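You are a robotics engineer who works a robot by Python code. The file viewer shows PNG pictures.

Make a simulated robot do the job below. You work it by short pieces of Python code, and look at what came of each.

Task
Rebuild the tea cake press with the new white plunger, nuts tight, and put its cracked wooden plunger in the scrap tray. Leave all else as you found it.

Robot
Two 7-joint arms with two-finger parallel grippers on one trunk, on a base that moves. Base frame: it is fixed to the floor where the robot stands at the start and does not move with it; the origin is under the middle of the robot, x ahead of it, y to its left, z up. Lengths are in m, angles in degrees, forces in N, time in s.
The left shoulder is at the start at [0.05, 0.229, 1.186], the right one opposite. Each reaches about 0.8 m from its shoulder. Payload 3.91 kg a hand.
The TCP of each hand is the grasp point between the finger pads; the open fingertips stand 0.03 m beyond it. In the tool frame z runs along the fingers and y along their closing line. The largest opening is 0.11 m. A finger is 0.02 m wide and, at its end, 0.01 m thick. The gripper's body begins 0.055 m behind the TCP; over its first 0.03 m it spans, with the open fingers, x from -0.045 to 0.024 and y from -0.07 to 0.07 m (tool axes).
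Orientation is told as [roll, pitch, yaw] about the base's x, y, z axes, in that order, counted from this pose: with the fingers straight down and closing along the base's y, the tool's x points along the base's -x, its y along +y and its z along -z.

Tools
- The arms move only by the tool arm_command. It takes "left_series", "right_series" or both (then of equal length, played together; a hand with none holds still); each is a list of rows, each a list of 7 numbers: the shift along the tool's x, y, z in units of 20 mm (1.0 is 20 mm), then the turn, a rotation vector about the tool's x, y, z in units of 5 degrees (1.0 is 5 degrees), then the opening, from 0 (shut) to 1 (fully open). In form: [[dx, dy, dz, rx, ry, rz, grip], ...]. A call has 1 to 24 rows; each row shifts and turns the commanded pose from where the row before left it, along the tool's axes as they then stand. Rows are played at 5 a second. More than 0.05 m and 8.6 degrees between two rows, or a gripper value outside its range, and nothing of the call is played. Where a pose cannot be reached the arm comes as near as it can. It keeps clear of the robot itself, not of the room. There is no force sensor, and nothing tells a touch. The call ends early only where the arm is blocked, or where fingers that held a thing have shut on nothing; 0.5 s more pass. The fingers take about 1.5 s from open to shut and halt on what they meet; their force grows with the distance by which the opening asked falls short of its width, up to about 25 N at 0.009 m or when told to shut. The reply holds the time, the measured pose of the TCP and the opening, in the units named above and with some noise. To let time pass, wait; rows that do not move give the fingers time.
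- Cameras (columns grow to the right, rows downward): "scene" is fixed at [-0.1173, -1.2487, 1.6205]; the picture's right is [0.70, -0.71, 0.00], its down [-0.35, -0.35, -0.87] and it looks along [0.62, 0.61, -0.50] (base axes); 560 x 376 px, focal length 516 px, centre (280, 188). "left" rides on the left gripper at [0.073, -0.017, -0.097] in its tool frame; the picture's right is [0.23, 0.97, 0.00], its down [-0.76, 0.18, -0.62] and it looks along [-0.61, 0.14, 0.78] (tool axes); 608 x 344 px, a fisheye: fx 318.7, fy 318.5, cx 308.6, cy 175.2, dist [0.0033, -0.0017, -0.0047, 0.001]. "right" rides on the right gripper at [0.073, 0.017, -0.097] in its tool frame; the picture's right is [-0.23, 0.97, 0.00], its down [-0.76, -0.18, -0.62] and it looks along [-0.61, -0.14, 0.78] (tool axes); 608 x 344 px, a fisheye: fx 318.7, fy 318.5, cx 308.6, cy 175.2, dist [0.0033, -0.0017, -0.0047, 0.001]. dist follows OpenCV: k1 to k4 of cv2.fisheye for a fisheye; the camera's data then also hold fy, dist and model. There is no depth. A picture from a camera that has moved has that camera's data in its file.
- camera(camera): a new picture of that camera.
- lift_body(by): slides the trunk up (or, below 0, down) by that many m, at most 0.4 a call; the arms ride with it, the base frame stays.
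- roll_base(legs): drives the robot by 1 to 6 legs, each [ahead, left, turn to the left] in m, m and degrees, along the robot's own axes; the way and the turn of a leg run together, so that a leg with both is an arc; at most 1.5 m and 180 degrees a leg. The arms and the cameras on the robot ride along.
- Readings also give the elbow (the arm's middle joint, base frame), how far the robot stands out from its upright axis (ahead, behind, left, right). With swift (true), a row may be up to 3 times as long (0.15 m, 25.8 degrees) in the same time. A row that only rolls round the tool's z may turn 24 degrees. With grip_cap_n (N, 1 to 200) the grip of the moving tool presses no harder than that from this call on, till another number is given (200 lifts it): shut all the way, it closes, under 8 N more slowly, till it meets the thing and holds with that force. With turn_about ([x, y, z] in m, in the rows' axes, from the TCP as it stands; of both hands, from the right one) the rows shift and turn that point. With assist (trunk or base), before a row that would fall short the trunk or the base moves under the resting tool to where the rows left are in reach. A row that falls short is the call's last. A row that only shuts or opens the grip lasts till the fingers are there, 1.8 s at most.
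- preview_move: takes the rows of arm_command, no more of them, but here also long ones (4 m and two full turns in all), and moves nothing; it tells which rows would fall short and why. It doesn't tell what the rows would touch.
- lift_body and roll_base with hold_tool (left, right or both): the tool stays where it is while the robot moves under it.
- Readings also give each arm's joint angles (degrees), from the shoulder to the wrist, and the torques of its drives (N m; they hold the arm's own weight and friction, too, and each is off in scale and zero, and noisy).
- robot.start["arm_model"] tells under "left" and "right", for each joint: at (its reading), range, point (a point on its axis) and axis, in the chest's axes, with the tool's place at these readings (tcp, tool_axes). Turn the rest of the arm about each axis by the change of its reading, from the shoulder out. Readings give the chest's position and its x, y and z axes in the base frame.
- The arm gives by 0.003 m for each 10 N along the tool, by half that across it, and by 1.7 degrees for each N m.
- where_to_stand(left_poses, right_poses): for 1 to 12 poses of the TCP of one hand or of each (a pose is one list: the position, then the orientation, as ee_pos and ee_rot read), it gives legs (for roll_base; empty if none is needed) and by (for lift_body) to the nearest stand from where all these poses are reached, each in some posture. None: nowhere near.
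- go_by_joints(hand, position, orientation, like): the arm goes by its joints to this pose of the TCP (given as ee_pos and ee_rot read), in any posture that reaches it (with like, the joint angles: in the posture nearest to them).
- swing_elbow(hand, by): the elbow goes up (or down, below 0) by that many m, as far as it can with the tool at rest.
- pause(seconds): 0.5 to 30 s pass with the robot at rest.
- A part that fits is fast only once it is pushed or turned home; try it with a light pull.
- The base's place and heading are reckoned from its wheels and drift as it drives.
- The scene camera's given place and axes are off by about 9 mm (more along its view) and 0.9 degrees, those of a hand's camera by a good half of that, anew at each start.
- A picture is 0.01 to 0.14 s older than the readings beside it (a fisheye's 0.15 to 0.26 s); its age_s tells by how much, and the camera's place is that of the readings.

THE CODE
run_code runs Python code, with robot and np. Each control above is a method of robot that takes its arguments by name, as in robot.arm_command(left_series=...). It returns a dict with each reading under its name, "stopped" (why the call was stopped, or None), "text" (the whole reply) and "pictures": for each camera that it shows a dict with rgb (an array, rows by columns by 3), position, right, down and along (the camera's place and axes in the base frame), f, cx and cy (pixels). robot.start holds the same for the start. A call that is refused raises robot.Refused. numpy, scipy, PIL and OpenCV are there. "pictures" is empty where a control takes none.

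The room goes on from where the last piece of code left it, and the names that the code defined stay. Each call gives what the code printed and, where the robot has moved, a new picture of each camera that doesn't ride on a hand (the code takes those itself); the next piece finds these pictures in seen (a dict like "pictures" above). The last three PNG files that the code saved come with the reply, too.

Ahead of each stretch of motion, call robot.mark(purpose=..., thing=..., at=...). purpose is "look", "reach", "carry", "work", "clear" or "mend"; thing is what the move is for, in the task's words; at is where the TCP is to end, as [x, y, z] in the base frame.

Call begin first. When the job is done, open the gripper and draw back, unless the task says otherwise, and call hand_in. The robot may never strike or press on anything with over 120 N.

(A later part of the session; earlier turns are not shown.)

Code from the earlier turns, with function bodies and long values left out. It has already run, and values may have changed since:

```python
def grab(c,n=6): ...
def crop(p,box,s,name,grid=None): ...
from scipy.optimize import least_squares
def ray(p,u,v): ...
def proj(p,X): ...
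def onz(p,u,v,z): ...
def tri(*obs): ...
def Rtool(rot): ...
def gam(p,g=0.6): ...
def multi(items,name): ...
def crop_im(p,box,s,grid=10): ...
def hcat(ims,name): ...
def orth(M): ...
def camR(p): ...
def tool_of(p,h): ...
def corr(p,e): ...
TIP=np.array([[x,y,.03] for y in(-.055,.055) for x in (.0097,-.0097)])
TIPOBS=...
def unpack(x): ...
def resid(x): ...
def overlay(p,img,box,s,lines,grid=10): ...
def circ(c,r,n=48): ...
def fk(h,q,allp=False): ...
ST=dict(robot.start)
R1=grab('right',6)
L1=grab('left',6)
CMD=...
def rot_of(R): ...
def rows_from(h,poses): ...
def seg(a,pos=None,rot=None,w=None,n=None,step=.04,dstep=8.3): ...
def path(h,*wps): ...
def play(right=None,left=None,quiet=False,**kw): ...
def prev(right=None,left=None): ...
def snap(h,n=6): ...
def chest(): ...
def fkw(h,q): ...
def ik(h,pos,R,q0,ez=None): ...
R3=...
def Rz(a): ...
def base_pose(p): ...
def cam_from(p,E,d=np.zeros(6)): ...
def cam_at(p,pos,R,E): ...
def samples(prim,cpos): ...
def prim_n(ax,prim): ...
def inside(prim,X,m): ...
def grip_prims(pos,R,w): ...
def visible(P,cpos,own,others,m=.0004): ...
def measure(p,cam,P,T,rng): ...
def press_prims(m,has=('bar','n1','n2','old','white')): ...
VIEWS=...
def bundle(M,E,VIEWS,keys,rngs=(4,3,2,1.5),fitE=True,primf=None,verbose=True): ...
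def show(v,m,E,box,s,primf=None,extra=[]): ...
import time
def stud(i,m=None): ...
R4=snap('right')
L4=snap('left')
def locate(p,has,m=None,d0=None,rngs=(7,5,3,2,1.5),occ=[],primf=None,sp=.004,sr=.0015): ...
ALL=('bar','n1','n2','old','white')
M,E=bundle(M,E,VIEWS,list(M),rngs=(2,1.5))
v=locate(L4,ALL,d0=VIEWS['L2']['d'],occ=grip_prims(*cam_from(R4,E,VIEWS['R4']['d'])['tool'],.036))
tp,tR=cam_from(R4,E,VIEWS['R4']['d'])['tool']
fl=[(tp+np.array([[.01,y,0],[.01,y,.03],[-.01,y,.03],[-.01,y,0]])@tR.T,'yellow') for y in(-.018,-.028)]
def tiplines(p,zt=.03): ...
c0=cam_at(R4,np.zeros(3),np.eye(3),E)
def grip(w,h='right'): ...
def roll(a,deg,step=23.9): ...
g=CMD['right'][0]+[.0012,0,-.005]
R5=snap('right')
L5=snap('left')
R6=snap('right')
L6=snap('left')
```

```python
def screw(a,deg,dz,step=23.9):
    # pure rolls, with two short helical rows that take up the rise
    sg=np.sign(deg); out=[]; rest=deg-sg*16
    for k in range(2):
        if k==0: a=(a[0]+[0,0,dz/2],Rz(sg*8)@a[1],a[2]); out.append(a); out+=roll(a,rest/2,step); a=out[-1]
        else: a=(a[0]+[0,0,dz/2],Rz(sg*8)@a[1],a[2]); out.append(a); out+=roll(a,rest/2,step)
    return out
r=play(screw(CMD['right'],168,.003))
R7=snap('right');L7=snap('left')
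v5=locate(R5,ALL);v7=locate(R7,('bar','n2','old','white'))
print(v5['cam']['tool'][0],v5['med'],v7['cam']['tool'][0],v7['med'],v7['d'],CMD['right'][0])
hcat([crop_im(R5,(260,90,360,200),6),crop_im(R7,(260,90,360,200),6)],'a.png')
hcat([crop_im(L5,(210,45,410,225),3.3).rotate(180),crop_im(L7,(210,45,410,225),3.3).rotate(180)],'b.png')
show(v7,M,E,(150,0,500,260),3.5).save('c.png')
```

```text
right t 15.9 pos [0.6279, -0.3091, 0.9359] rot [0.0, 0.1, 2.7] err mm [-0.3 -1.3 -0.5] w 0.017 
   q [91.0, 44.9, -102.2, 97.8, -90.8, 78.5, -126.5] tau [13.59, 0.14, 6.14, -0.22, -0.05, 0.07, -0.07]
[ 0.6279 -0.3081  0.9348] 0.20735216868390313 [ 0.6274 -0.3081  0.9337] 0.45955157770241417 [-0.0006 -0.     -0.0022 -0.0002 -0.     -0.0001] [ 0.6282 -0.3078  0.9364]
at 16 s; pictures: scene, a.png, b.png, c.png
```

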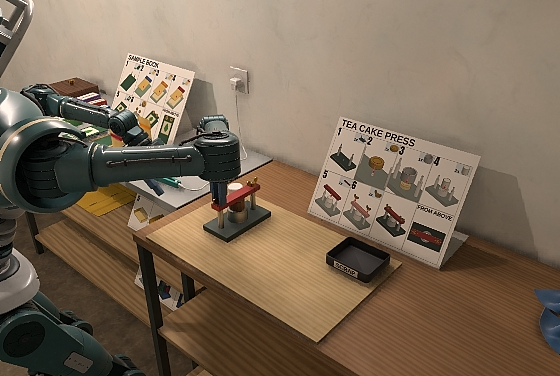

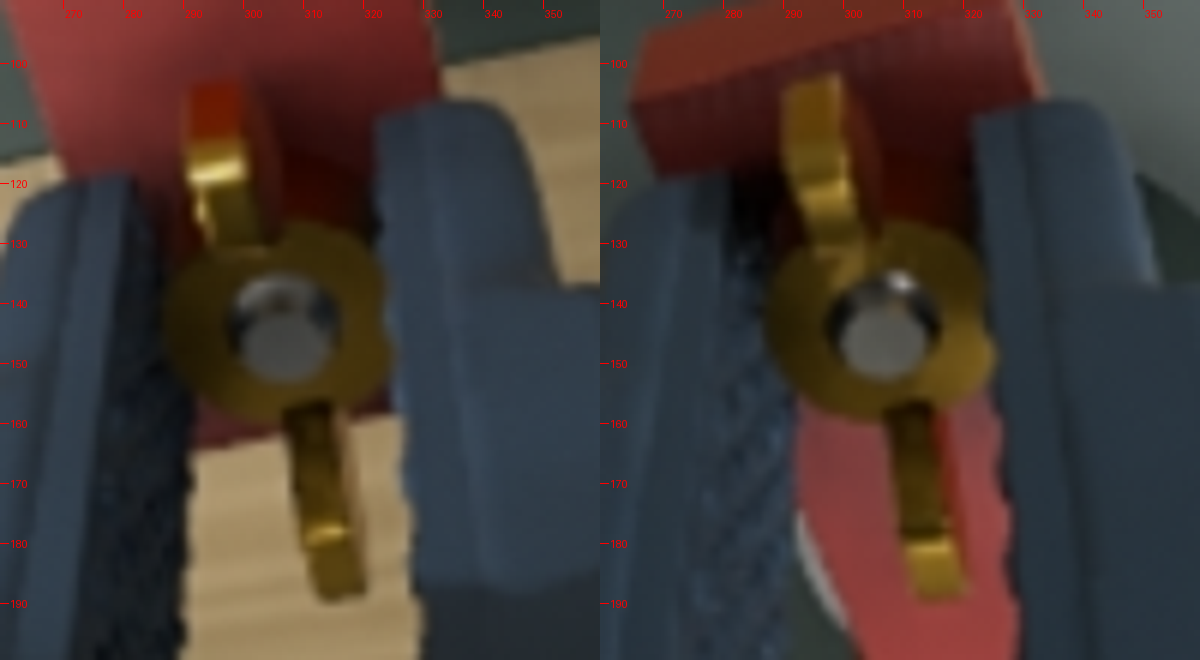

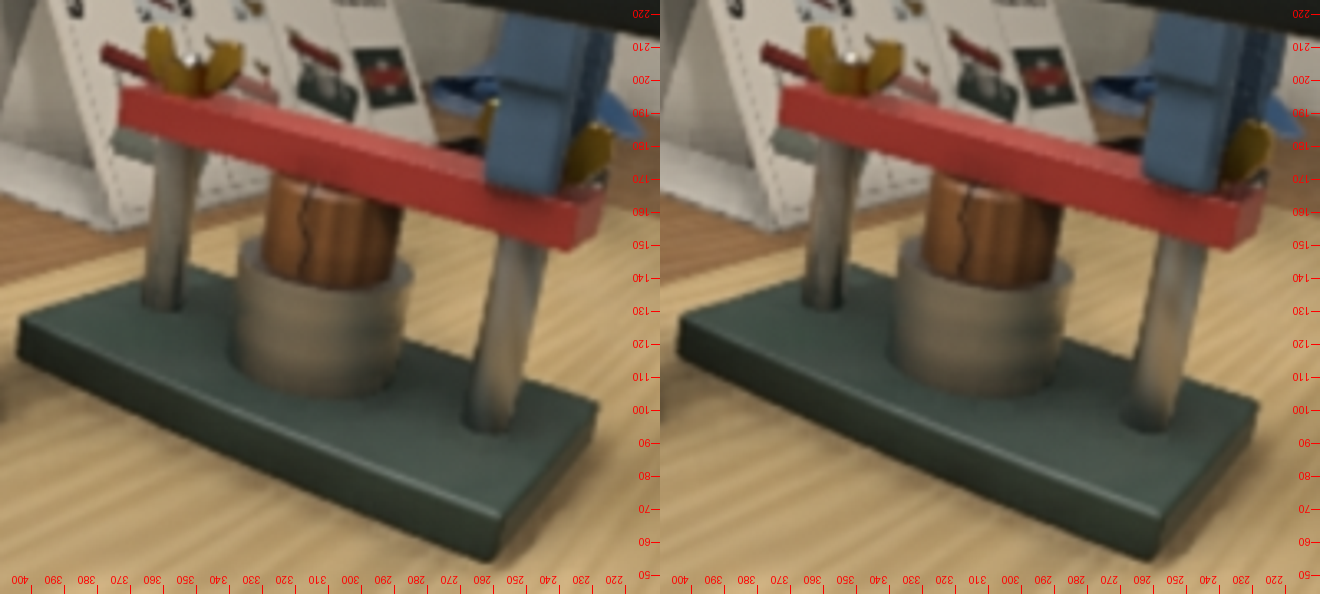

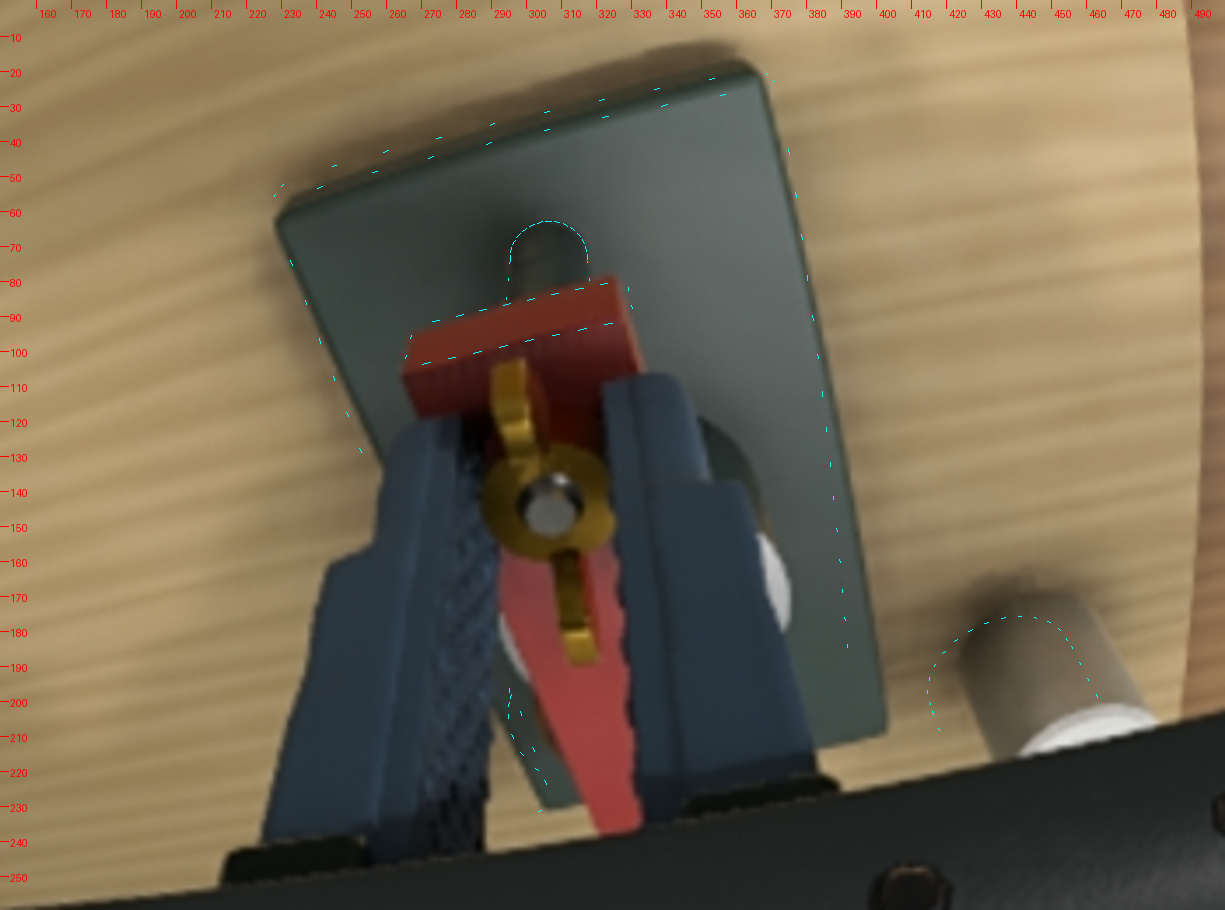

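```python
time.sleep(.6)
R7b=snap('right');L7b=snap('left');print(R7b['age_s'],R7['age_s'],tool_of(R7b,'right')[0],tool_of(R7,'right')[0])
v7=locate(R7b,('bar','n2','old','white'))
print(v7['cam']['tool'][0],v7['med'],v7['d'],CMD['right'][0])
hcat([crop_im(R5,(260,90,360,200),6),crop_im(R7b,(260,90,360,200),6)],'a.png')
hcat([crop_im(L5,(210,140,290,215),8).rotate(180),crop_im(L7b,(210,140,290,215),8).rotate(180)],'b.png')
show(v7,M,E,(150,0,500,260),3.5).save('c.png')
```

```text
0.194 0.194 [ 0.628  -0.307   0.9358] [ 0.628  -0.307   0.9358]
[ 0.6274 -0.3081  0.9336] 0.4639210741511529 [-0.0006 -0.0001 -0.0023 -0.0002 -0.0001 -0.0001] [ 0.6282 -0.3078  0.9364]
at 16 s; pictures: a.png, b.png, c.png
```

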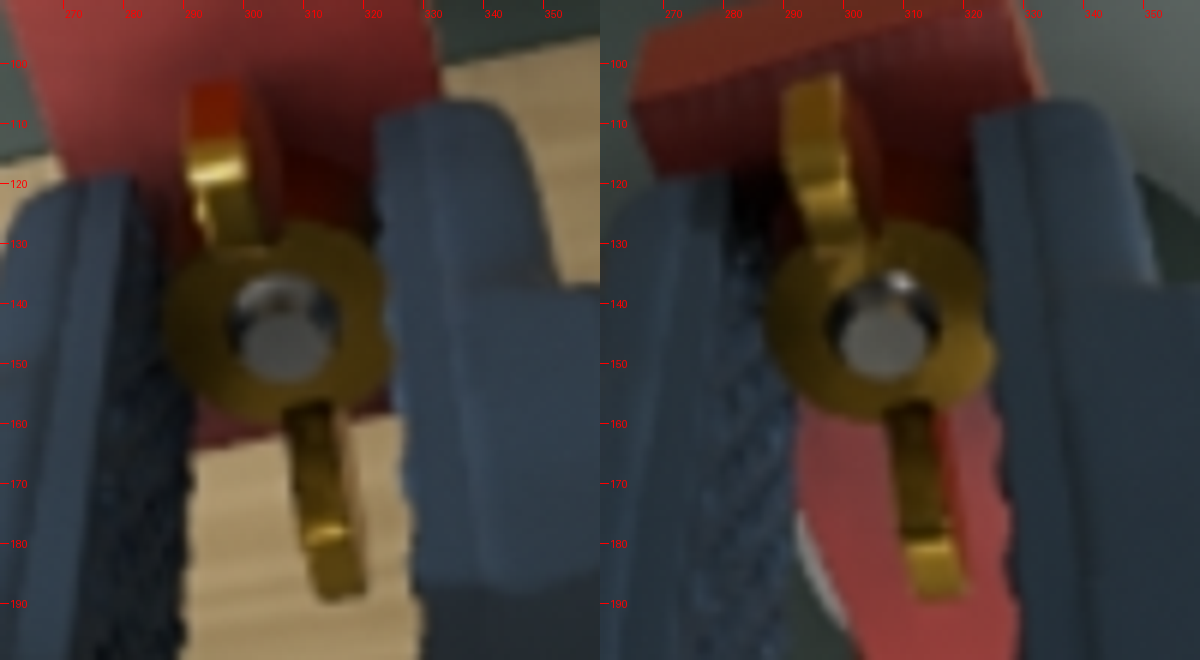

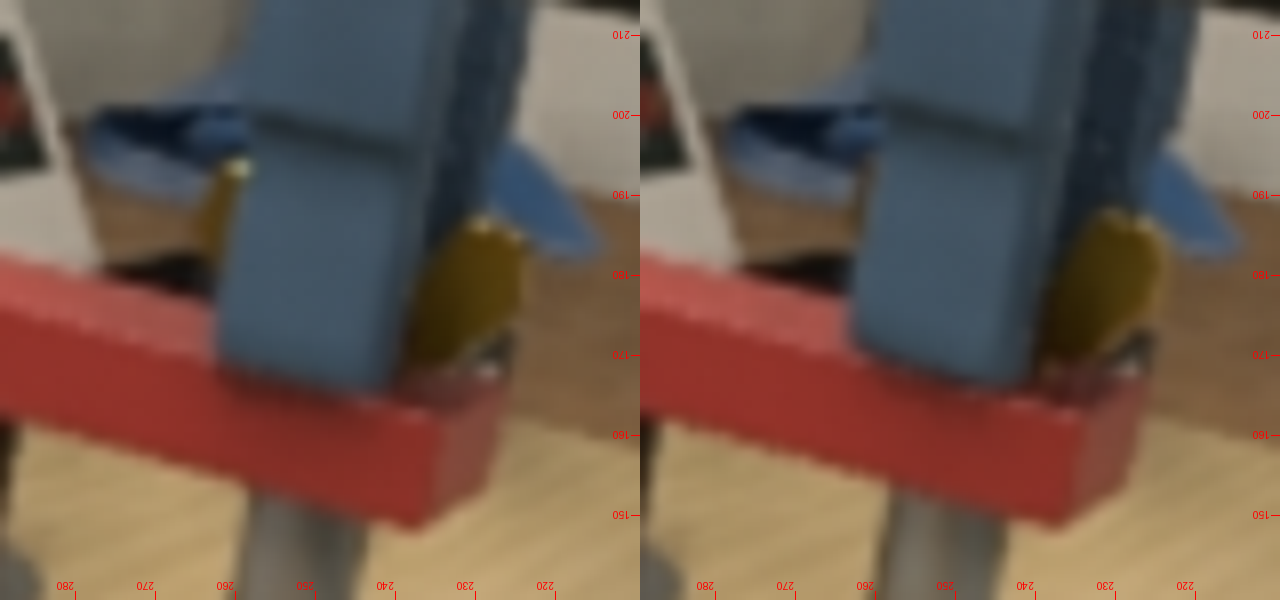

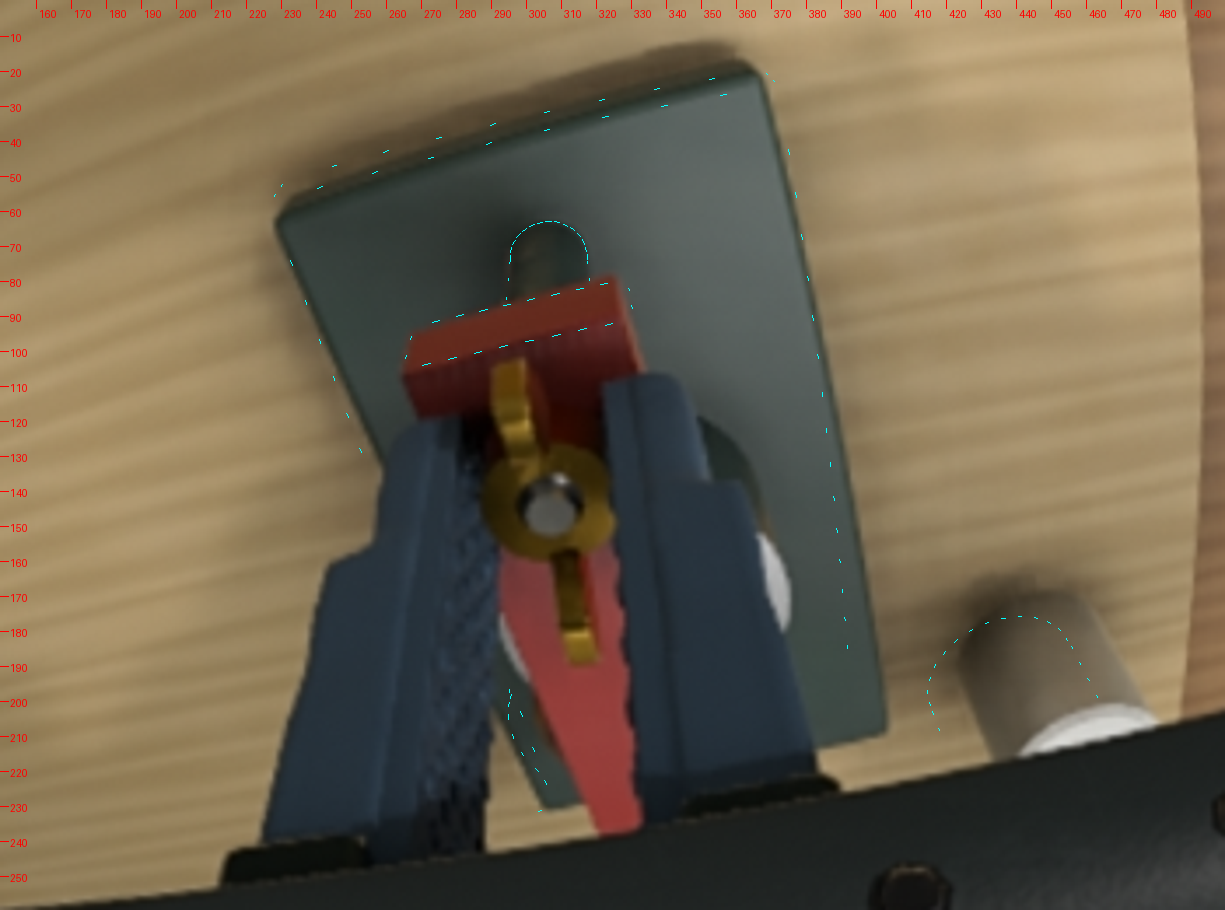

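```python
def settle():
    r=robot.pause(seconds=0.5); ST.update(r); h='right'
    print('rest t',r['time'],'err mm',np.round((r[h+'_ee_pos']-CMD[h][0])*1e3,1),'fk err',np.round((fkw(h,r[h+'_joint angles'])[0]-CMD[h][0])*1e3,1),'rot',r[h+'_ee_rot'],'w',r[h+'_gripper_width'],'tau',r[h+'_joint torques'])
    return snap('right'),snap('left')
R8,L8=settle()
import inspect
def bundle(M,E,VIEWS,keys,rngs=(4,3,2,1.5),fitE=True,primf=None,verbose=True):
    M=dict(M);E=dict(E); vs=list(VIEWS); M0=dict(M); primf=primf or (lambda m,v,cam:press_prims(m,v['has']))
    sc=np.array([1. if 'yaw' in k or k.startswith('a_') else 1e-3 for k in keys])
    def un(x):
        m=dict(M0); m.update({k:M0[k]+a*b for k,a,b in zip(keys,x,sc)}); i=len(keys); e=dict(E)
        if fitE: e['left']=x[i:i+6]*1e-3;e['right']=x[i+6:i+12]*1e-3;i+=12
        return m,e,x[i:].reshape(-1,6)*1e-3
    x=np.r_[np.zeros(len(keys)),np.r_[E['left'],E['right']]*1e3 if fitE else [],np.concatenate([VIEWS[v]['d'] for v in vs])*1e3]
    for rng in rngs:
        m,e,D=un(x); ms=[]
        for v,d in zip(vs,D):
            vv=VIEWS[v];p=vv['p'];cam=cam_from(p,e,d); pr=primf(m,vv,cam); gp=grip_prims(*cam['tool'],p['w'])+vv.get('occ',[]); mm={}
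            for k,q in pr.items():
                if k[0]=='_':continue
                P,T=samples(q,cam['position']); vis=visible(P,cam['position'],q,[o for kk,o in pr.items() if kk!=k]+gp,-.0001)
                uv,n,ok,w=measure(p,cam,P,T,rng); ok&=vis
                if ok.sum()>1: mm[k]=(ok,uv[ok],n[ok],w[ok])
            ms.append(mm)
        def f(x,split=False):
            m,e,D=un(x); r=[];rv=[]
            for v,d,mm in zip(vs,D,ms):
                cam=cam_from(VIEWS[v]['p'],e,d); pr=primf(m,VIEWS[v],cam); rr=[np.zeros(0)]
                for k,(ok,uv,n,w) in mm.items():
                    rr.append(((proj(cam,samples(pr[k],cam['position'])[0][ok])-uv)*n).sum(1)*w)
                rr=np.concatenate(rr); rv.append(rr); a=rr/.5; r.append(np.sign(a)*np.sqrt(np.log1p(a*a))*.7)
                r.append(d/([.0006]*3+[.002]*3)/VIEWS[v].get('loose',1))
            if split: return rv
            if fitE:
                for h,p in(('left',L1),('right',R1)):
                    r.append(((proj(cam_at(p,np.zeros(3),np.eye(3),e),TIP)-TIPOBS[h])/.6).ravel()); r.append(e[h]/([.003]*3+[.006]*3))
            r.append(x[:len(keys)]/10)
            return np.concatenate(r)
        s=least_squares(f,x,max_nfev=12); x=s.x
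    m,e,D=un(x)
    for v,d,rr,mm in zip(vs,D,f(x,True),ms):
        VIEWS[v]['d']=d; VIEWS[v]['ms']=mm; VIEWS[v]['cam']=cam_from(VIEWS[v]['p'],e,d)
        if verbose: print(v,len(rr),'med px',round(np.median(np.abs(rr)),2) if len(rr) else None,np.round(d*1e3,1))
    sd=np.sqrt(np.diag(np.linalg.inv(s.jac.T@s.jac)))
    if verbose: print({k:(round(float(m[k]),4),round(a,1)) for k,a in zip(keys,sd.tolist())}); 
    if fitE and verbose: print({k:np.round(v*1e3,1) for k,v in e.items()},np.round(sd[len(keys):len(keys)+12],1))
    return {k:float(v) for k,v in m.items()},e
for k in('R2','L2','R4'): VIEWS[k]['loose']=5
VIEWS['R8']=locate(R8,('bar','n2','old','white'))
VIEWS['L8']=locate(L8,('bar','n2','old','white'),occ=grip_prims(*CMD['right'][:2],.017),sr=.004)
TIP=np.array([[x,y,.03] for y in(-.0552,.0552) for x in (.0097,-.0097)])
M,E=bundle(M,E,VIEWS,list(M),rngs=(2,1.5))
print(stud(1),stud(2),VIEWS['R8']['cam']['tool'][0],CMD['right'][0])
show(VIEWS['R8'],M,E,(150,0,500,260),3.5).save('c.png');show(VIEWS['L8'],M,E,(210,45,460,225),5).rotate(180).save('a.png')
```

```text
rest t 16.4 err mm [-0.3 -1.3 -0.5] fk err [-0.8 -0.8 -0.7] rot [0.0, 0.1, 2.7] w 0.017 tau [13.66, -0.07, 5.95, -0.24, -0.1, 0.0, 0.09]
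R1 127 med px 0.23 [-0.1  0.3  0.2  0.3 -0.1 -0.2]
R2 167 med px 0.11 [ 0.7  0.1 -1.6 -4.  -1.4  3.4]
R3 116 med px 0.14 [ 0.4 -0.5 -0.5 -0.3 -0.9  1.8]
L1 200 med px 0.2 [-0.3 -0.1  0.2  0.   0.2 -0.4]
L2 359 med px 0.22 [ 1.1  1.9  1.5  8.9  9.6 16.6]
R4 96 med px 0.15 [-0.3  1.   2.6 -0.5 -0.2 -4.8]
R8 96 med px 0.17 [-0.3  0.5  0.1  0.7 -0.2 -0.9]
L8 330 med px 0.25 [ 0.2 -0.4 -0.1  0.4 -0.2 -0.3]
{'x': (0.6917, 0.4), 'y': (-0.3046, 0.4), 'z': (0.8251, 0.7), 'yaw': (2.7112, 0.1), 'bL': (0.1773, 0.5), 'bW': (0.0984, 0.3), 'bH': (0.0156, 0.2), 'ps': (0.0636, 0.2), 'pr': (0.0074, 0.1), 'ph': (0.0654, 0.2), 'sr': (0.0287, 0.1), 'sh': (0.0369, 0.2), 'rL': (0.1624, 0.5), 'rW': (0.0296, 0.1), 'rH': (0.0135, 0.2), 'r': (0.0219, 0.1), 'oh': (0.0623, 0.3), 'hr': (0.0089, 0.1), 'hh': (0.0114, 0.2), 'wx': (0.7734, 0.7), 'wy': (-0.2053, 0.5), 'wh': (0.0467, 0.3)}
{'scene': array([ 1.7, -6.1,  1.3,  4.3, 14. ,  7.1]), 'left': array([-1.9,  3.3,  0.9,  5.7,  2.4, -7.8]), 'right': array([-0.1,  0.8, -0.9,  4.4,  6.2,  4.4])} [0.4 0.3 0.4 2.  2.4 1.6 0.4 0.3 0.4 1.9 1.9 1.8]
[ 0.6281 -0.3076  0.904 ] [ 0.7552 -0.3016  0.904 ] [ 0.6276 -0.3076  0.9359] [ 0.6282 -0.3078  0.9364]
at 16 s; pictures: scene, c.png, a.png
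```

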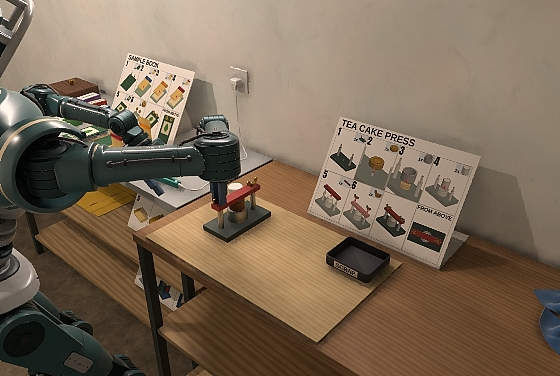

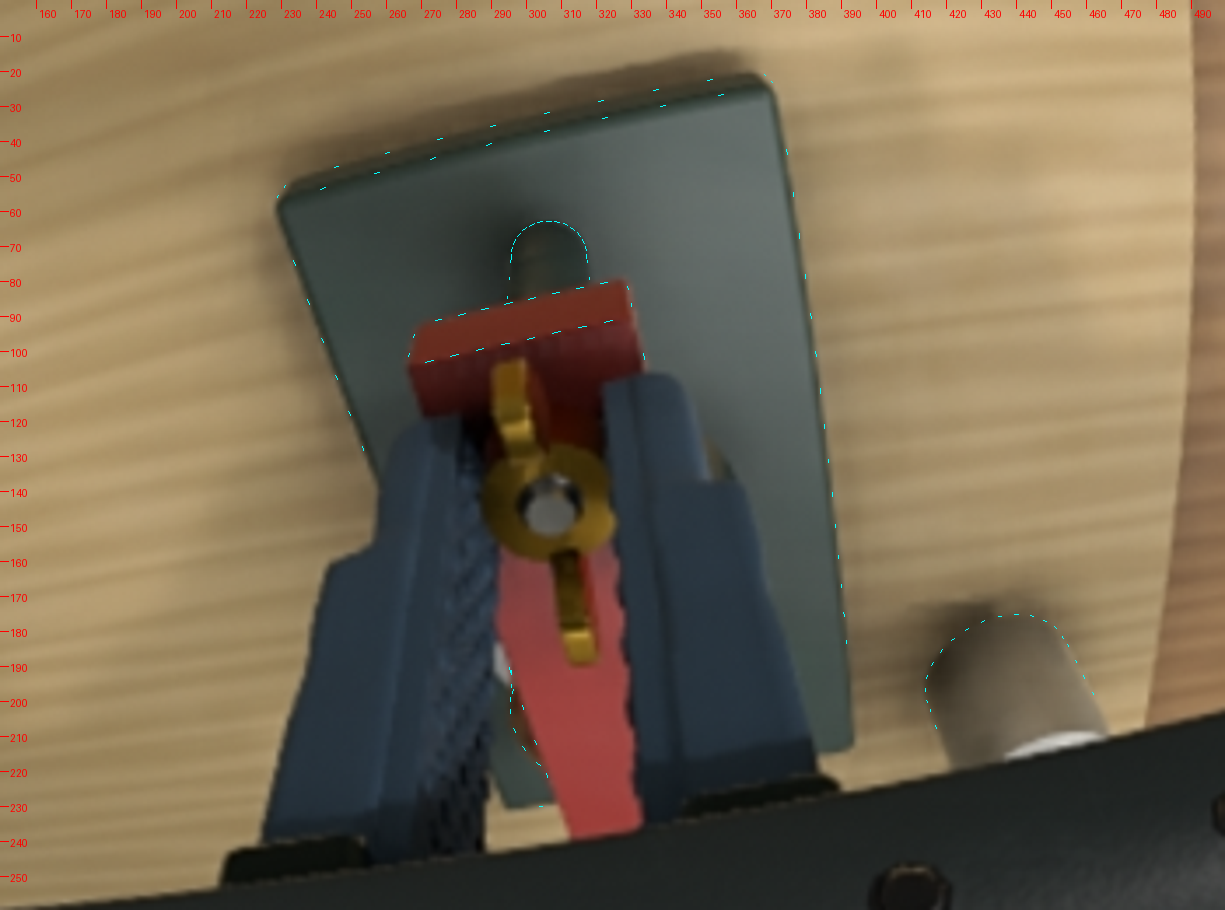

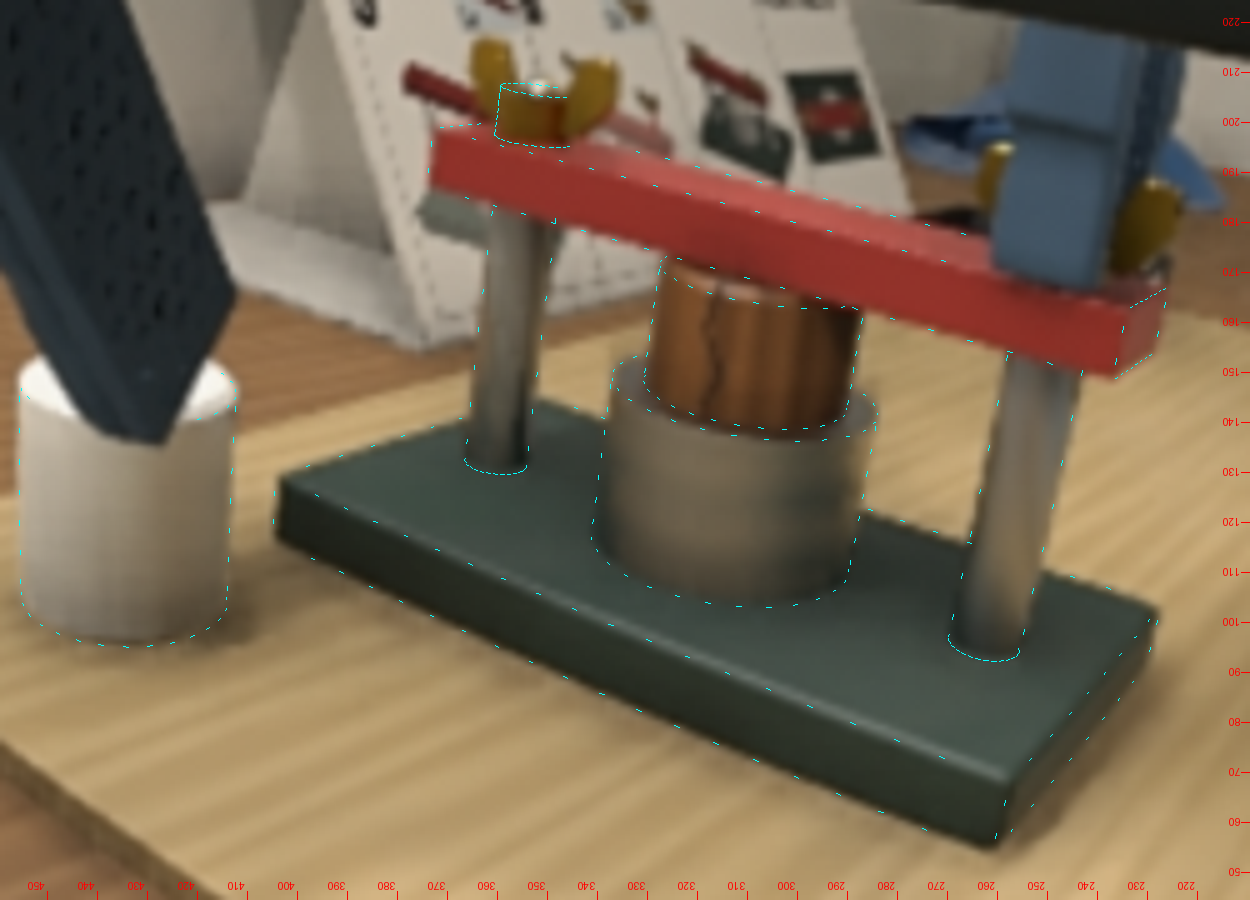

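```python
a=CMD['right']; a=(a[0]+[0,0,.0012],Rz(8)@a[1],0)
r=play([a]+roll(a,30))
R9,L9=settle()
v=locate(R9,('bar','n2','old','white'));print(v['cam']['tool'][0],v['med'],CMD['right'][0])
hcat([crop_im(R8,(260,90,360,200),5),crop_im(R9,(260,90,360,200),5),crop_im(L9,(210,140,290,215),6).rotate(180)],'a.png')
```

```text
right t 17.5 pos [0.6281, -0.3093, 0.936] rot [0.1, 0.3, 41.0] err mm [-0.1 -1.5 -1.6] w 0.0168 
   q [90.4, 44.8, -101.3, 97.6, -91.0, 79.3, -165.0] tau [14.99, -0.9, 7.53, -0.77, -0.3, -0.35, -0.05]
rest t 18.0 err mm [-0.1 -1.5 -1.6] fk err [-0.5 -0.1 -1.4] rot [0.1, 0.3, 41.0] w 0.0168 tau [15.16, -0.77, 7.45, -0.58, -0.16, -0.45, -0.06]
[ 0.6278 -0.3077  0.936 ] 0.19647751135771171 [ 0.6282 -0.3078  0.9376]
at 18 s; pictures: scene, a.png
```

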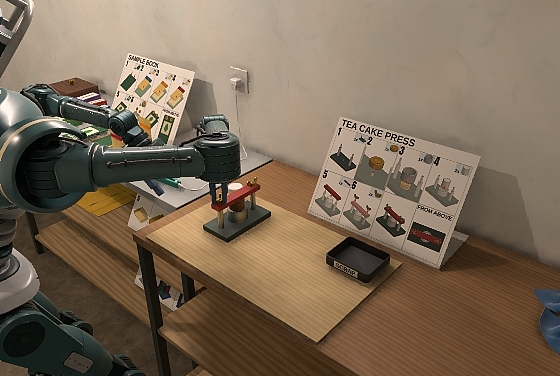

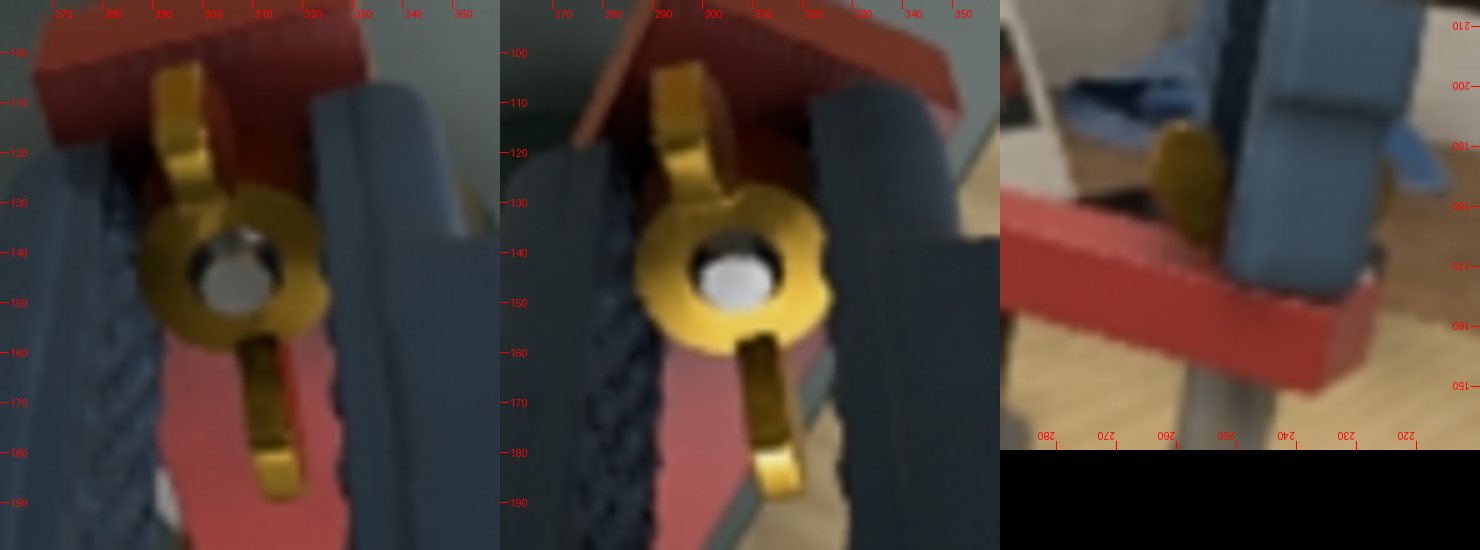

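```python
def helix(a,deg,z=None,xy=None):
    sg=np.sign(deg); p=a[0].copy()
    if z is not None: p[2]=z
    if xy is not None: p[:2]=xy[:2]
    b=(p,Rz(sg*8.4)@a[1],a[2]); return [b]+roll(b,deg-sg*8.4)
def stroke(deg,zg,ze,back=None,xy=None):
    a=CMD['right']; out=[(a[0],a[1],.052/.11)]
    out+=helix(out[-1],-deg if back is None else back,zg,xy); a=out[-1]
    out.append((a[0],a[1],0.)); out+=helix(out[-1],deg,ze); return out
PITCH=.0015; turned=218
robot.mark(purpose='work',thing='near nut',at=[.6282,-.3078,.938])
r=play(stroke(180,.936+PITCH*turned/360,.936+PITCH*(turned+180)/360+.0012)); turned+=180
R10,L10=settle()
v=locate(R10,('bar','n2','old','white'));print(v['cam']['tool'][0],v['med'],CMD['right'][0])
hcat([crop_im(R9,(260,90,360,200),5),crop_im(R10,(260,90,360,200),5),crop_im(L10,(210,140,290,215),6).rotate(180)],'a.png')
```

```text
right t 24.3 pos [0.6273, -0.3082, 0.9375] rot [0.3, 0.2, 40.8] err mm [-0.9 -0.4 -1.4] w 0.0168 
   q [90.9, 44.7, -102.1, 97.6, -90.7, 78.7, -164.8] tau [15.67, -0.77, 7.14, -0.65, -0.27, -0.39, -0.06]
rest t 24.8 err mm [-0.9 -0.4 -1.4] fk err [-0.8 -0.1 -3.3] rot [0.2, 0.2, 40.8] w 0.0168 tau [15.39, -0.69, 7.27, -0.3, -0.3, -0.42, -0.05]
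[ 0.6276 -0.3081  0.9375] 0.216936149028642 [ 0.6282 -0.3078  0.9389]
at 25 s; pictures: scene, a.png
```

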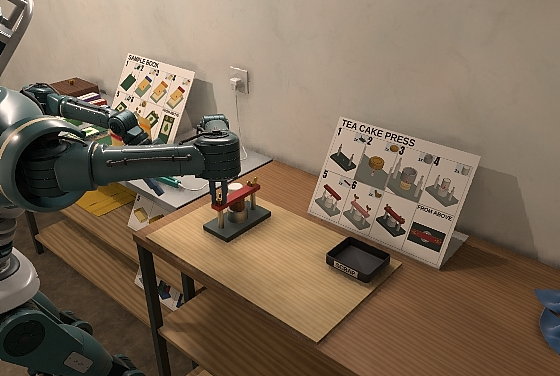

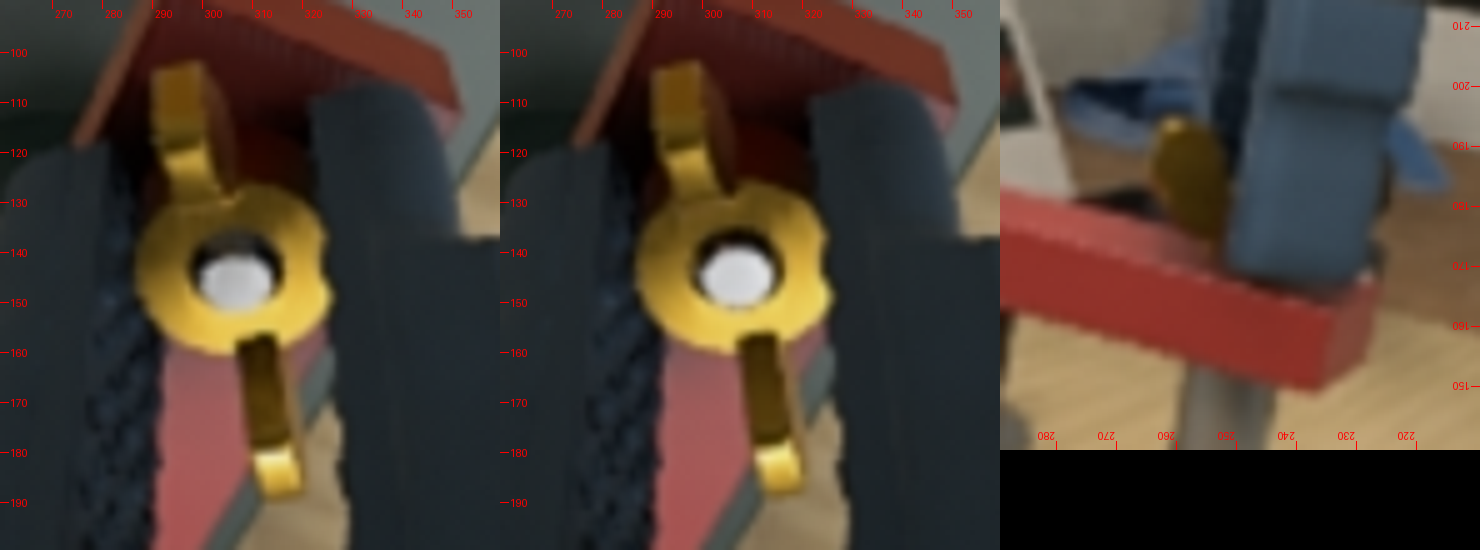

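```python
PITCH=.0014
for i in range(3):
    r=play(stroke(180,.936+PITCH*turned/360,.936+PITCH*(turned+180)/360+.0012)); turned+=180
    if r['stopped'] or r['right_joint torques'][0]<14.5: break
print(turned)
R11,L11=settle()
v=locate(R11,('bar','n2','old','white'));print(v['cam']['tool'][0],v['med'],CMD['right'][0])
hcat([crop_im(R10,(260,90,360,200),5),crop_im(R11,(260,90,360,200),5),crop_im(L11,(210,140,290,215),6).rotate(180)],'a.png')
```

```text
right t 30.6 pos [0.6277, -0.3077, 0.938] rot [-0.1, 0.0, 40.6] err mm [-0.5  0.1 -1.4] w 0.0168 
   q [90.7, 44.9, -101.3, 97.9, -91.1, 79.3, -164.4] tau [14.7, 0.27, 7.14, -0.19, -0.19, 0.02, -0.06]
right t 36.5 pos [0.628, -0.3074, 0.9391] rot [0.1, 0.0, 40.6] err mm [-0.2  0.4 -1. ] w 0.0168 
   q [90.3, 45.1, -100.9, 97.9, -91.2, 79.3, -164.5] tau [16.13, 0.47, 7.89, -0.1, -0.38, 0.01, -0.07]
right t 42.4 pos [0.628, -0.3074, 0.9402] rot [0.0, 0.0, 40.6] err mm [-0.2  0.4 -0.6] w 0.0168 
   q [90.6, 45.2, -100.8, 98.1, -91.1, 79.5, -164.5] tau [14.53, 0.26, 7.15, 0.0, -0.2, -0.02, -0.05]
938
rest t 42.9 err mm [-0.2  0.4 -0.6] fk err [-0.7 -0.7 -0.4] rot [0.0, 0.0, 40.6] w 0.0168 tau [14.98, -0.09, 6.8, -0.18, -0.12, 0.01, 0.04]
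[ 0.6277 -0.3078  0.94  ] 0.19646763153089608 [ 0.6282 -0.3078  0.9408]
at 43 s; pictures: scene, a.png
```

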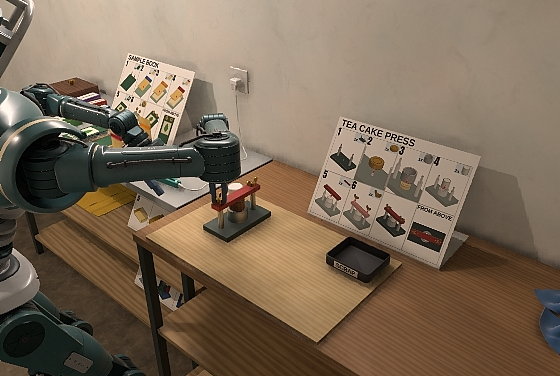

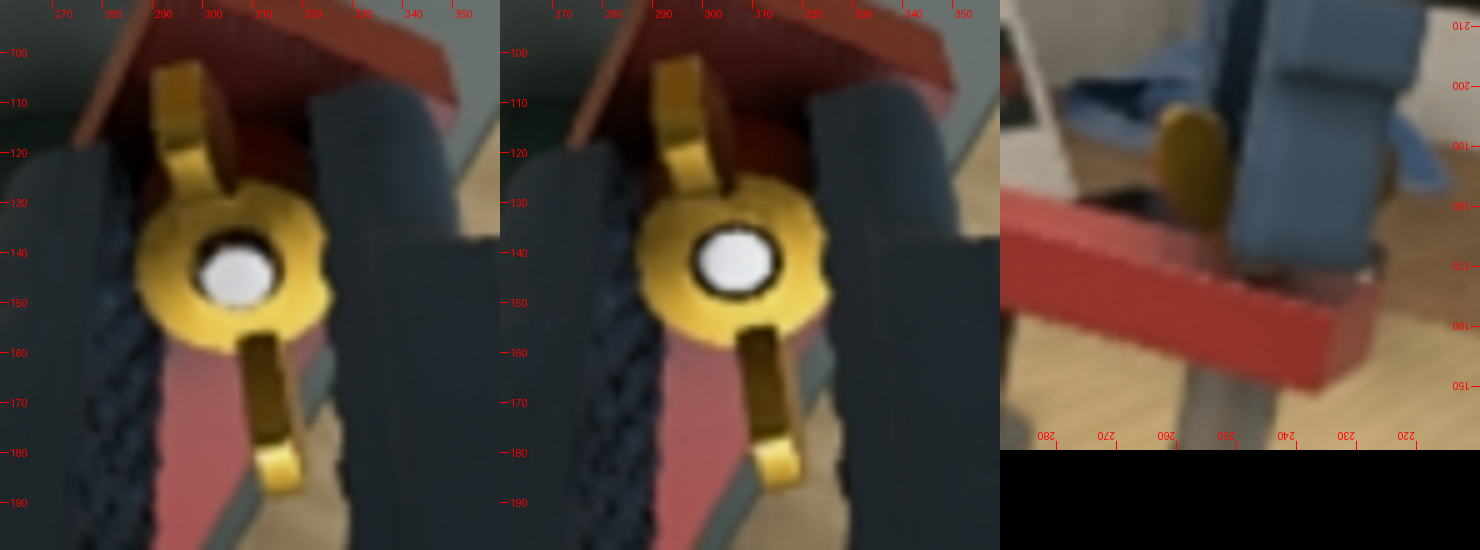

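```python
r=play(path('right',dict(pos=CMD['right'][0]+[0,0,.0015],n=1)))
R12,L12=settle()
v=locate(R12,('bar','n2','old','white'));print(v['cam']['tool'][0],v['med'],CMD['right'][0])
hcat([crop_im(R11,(260,90,360,200),5),crop_im(R12,(260,90,360,200),5),crop_im(L12,(210,140,290,215),6).rotate(180)],'a.png')
```

```text
right t 43.3 pos [0.628, -0.3074, 0.9403] rot [0.0, 0.0, 40.6] err mm [-0.2  0.4 -2. ] w 0.0168 
   q [90.6, 45.2, -100.8, 98.1, -91.1, 79.6, -164.5] tau [16.14, 0.43, 7.36, 0.13, 0.01, 0.23, 0.03]
rest t 43.8 err mm [-0.2  0.4 -2. ] fk err [-0.9 -1.  -1.9] rot [0.0, 0.0, 40.6] w 0.0168 tau [15.91, 0.11, 7.73, -0.33, -0.17, 0.08, 0.04]
[ 0.6277 -0.3078  0.94  ] 0.2127684582332739 [ 0.6282 -0.3078  0.9423]
at 44 s; pictures: scene, a.png
```

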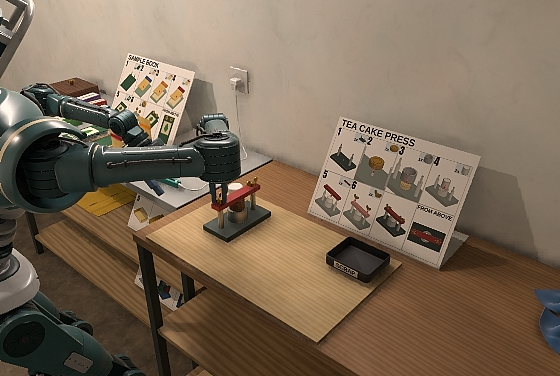

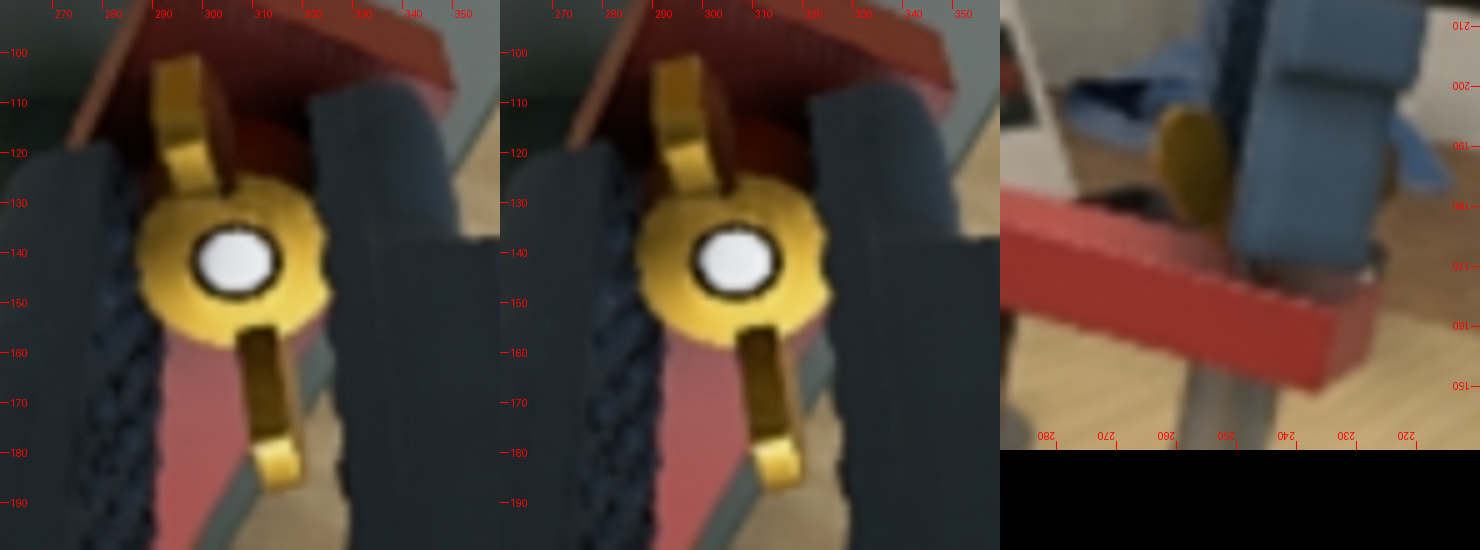

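```python
PITCH=.00125
def unscrew(n,z0,thr):
    global turned
    for i in range(n):
        r=play(stroke(180,z0+PITCH*turned/360,z0+PITCH*(turned+180)/360+.0018),quiet=True); turned+=180
        t=r['right_joint torques']; print(turned,'z err',round((r['right_ee_pos'][2]-CMD['right'][0][2])*1e3,1),'tau',round(t[0]+t[2],1),t[6],'w',r['right_gripper_width'])
        if r['stopped'] or t[0]+t[2]<thr: break
unscrew(4,.936,21.2)
R13,L13=settle()
v=locate(R13,('bar','n2','old','white'));print(v['cam']['tool'][0],v['med'],CMD['right'][0])
hcat([crop_im(R12,(260,90,360,200),5),crop_im(R13,(260,90,360,200),5),crop_im(L13,(210,140,290,215),6).rotate(180)],'a.png')
```

```text
1118 z err -1.2 tau 24.3 0.0 w 0.0168
1298 z err -1.8 tau 24.7 0.01 w 0.0169
1478 z err -0.2 tau 19.4 0.05 w 0.0169
rest t 61.9 err mm [-0.4  0.5 -0.4] fk err [-0.8 -1.   0.3] rot [-0.1, -0.2, 40.4] w 0.0169 tau [13.5, -0.39, 5.98, -0.11, -0.02, 0.04, 0.06]
[ 0.6276 -0.308   0.9427] 0.13397616989230732 [ 0.6282 -0.3078  0.9429]
at 62 s; pictures: scene, a.png
```

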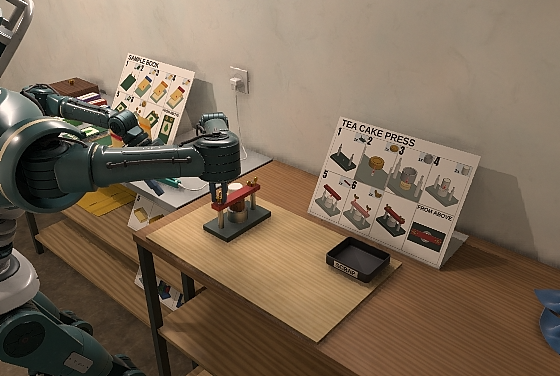

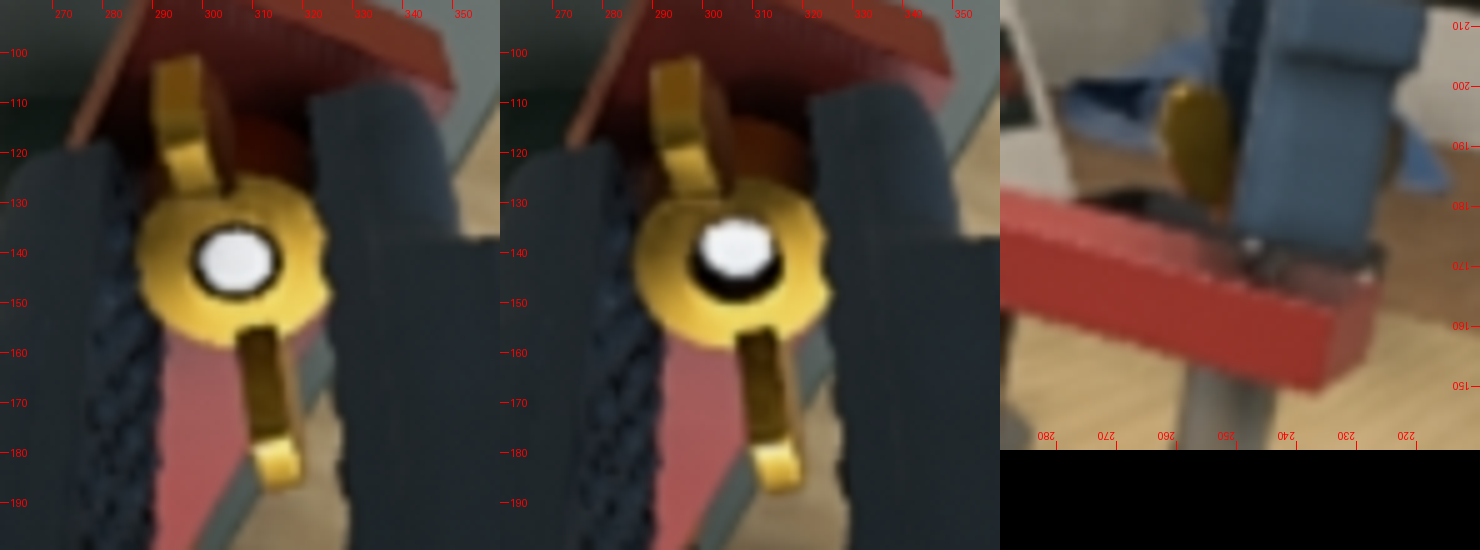

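```python
N1=np.array([0.60,-0.43,0.8422])
pp=path('right',dict(pos=CMD['right'][0]+[0,0,.02],n=3),dict(pos=[.62,-.345,.965],rot=[0,0,32.5],n=1),dict(pos=[.605,-.41,.925],rot=[0,0,18],n=2),dict(pos=[.6,-.43,.885],rot=[0,0,10],n=2),dict(pos=N1+[0,0,.008],n=2),dict(pos=N1,n=2))
print(prev(pp))
robot.mark(purpose='carry',thing='near nut',at=N1.tolist())
r=play(pp)
R14,L14=settle()
hcat([crop_im(R13,(260,90,360,200),5),crop_im(R14,(260,90,360,200),5)],'a.png');crop_im(L14,(150,45,460,235),4).rotate(180).save('b.png')
```

```text
every row is in reach
right t 63.4 pos [0.6126, -0.3763, 0.9445] rot [-0.1, -0.2, 25.9] err mm [ 12.6  53.7 102.3] w 0.0 
   q [92.0, 56.5, -101.9, 102.6, -91.4, 79.7, -156.5] tau [12.68, -0.3, 5.91, -0.18, 0.03, 0.09, -0.05]
STOPPED stopped in row 6 (right hand): the held thing left the tool; the commanded pose is now the measured one time: 63.4
left_ee_pos: [0.5911, -0.1245, 0.9347]
left_ee_rot: [0.2, -39.9, -68.0]
left_gripper_width: 0.11
left_joint angles: [72.3, 31.4, -88.7, 106.0, 69.6, -46.7, 5.5]
left_joint torques: [13.24, 0.92, 7.65, 1.16, 0.05, 0.55, 0.2]
left_elbow: [0.4329, 0.2667, 1.1029]
right_ee_pos: [0.6126, -0.3763, 0.9445]
right_ee_rot: [-0.1, -0.2, 25.9]
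right_gripper_width: 0.0
right_joint angles: [92.0, 56.5, -101.9, 102.6, -91.4, 79.7, -156.5]
right_joint torques: [12.68, -0.3, 5.91, -0.18, 0.03, 0.09, -0.05]
right_elbow: [0.405, -0.5872, 1.1887]
right joints allow a turn about the tool's z of: [320.0, -10.0]
trunk travel left (down, up): [-0.407, 0.096]
robot x, y, heading: [0.14, -0.1241, 2.9]
stands out: [0.519, 0.295, 0.43, 0.543]
chest position: [0.1413, -0.1234, 1.1868]
chest axes: [[0.9985, 0.0542, 0.0001], [-0.0542, 0.9985, -0.0002], [-0.0001, 0.0002, 1.0]]
stopped in row 6 (right hand): the held thing left the tool; the commanded pose is now the measured one
rest t 63.9 err mm [ 12.9  53.4 102.4] fk err [ 11.8  53.5 102.5] rot [-0.1, -0.2, 26.0] w 0.0 tau [11.53, -0.57, 5.88, -0.04, -0.05, 0.01, 0.0]
at 64 s; pictures: scene, a.png, b.png
```

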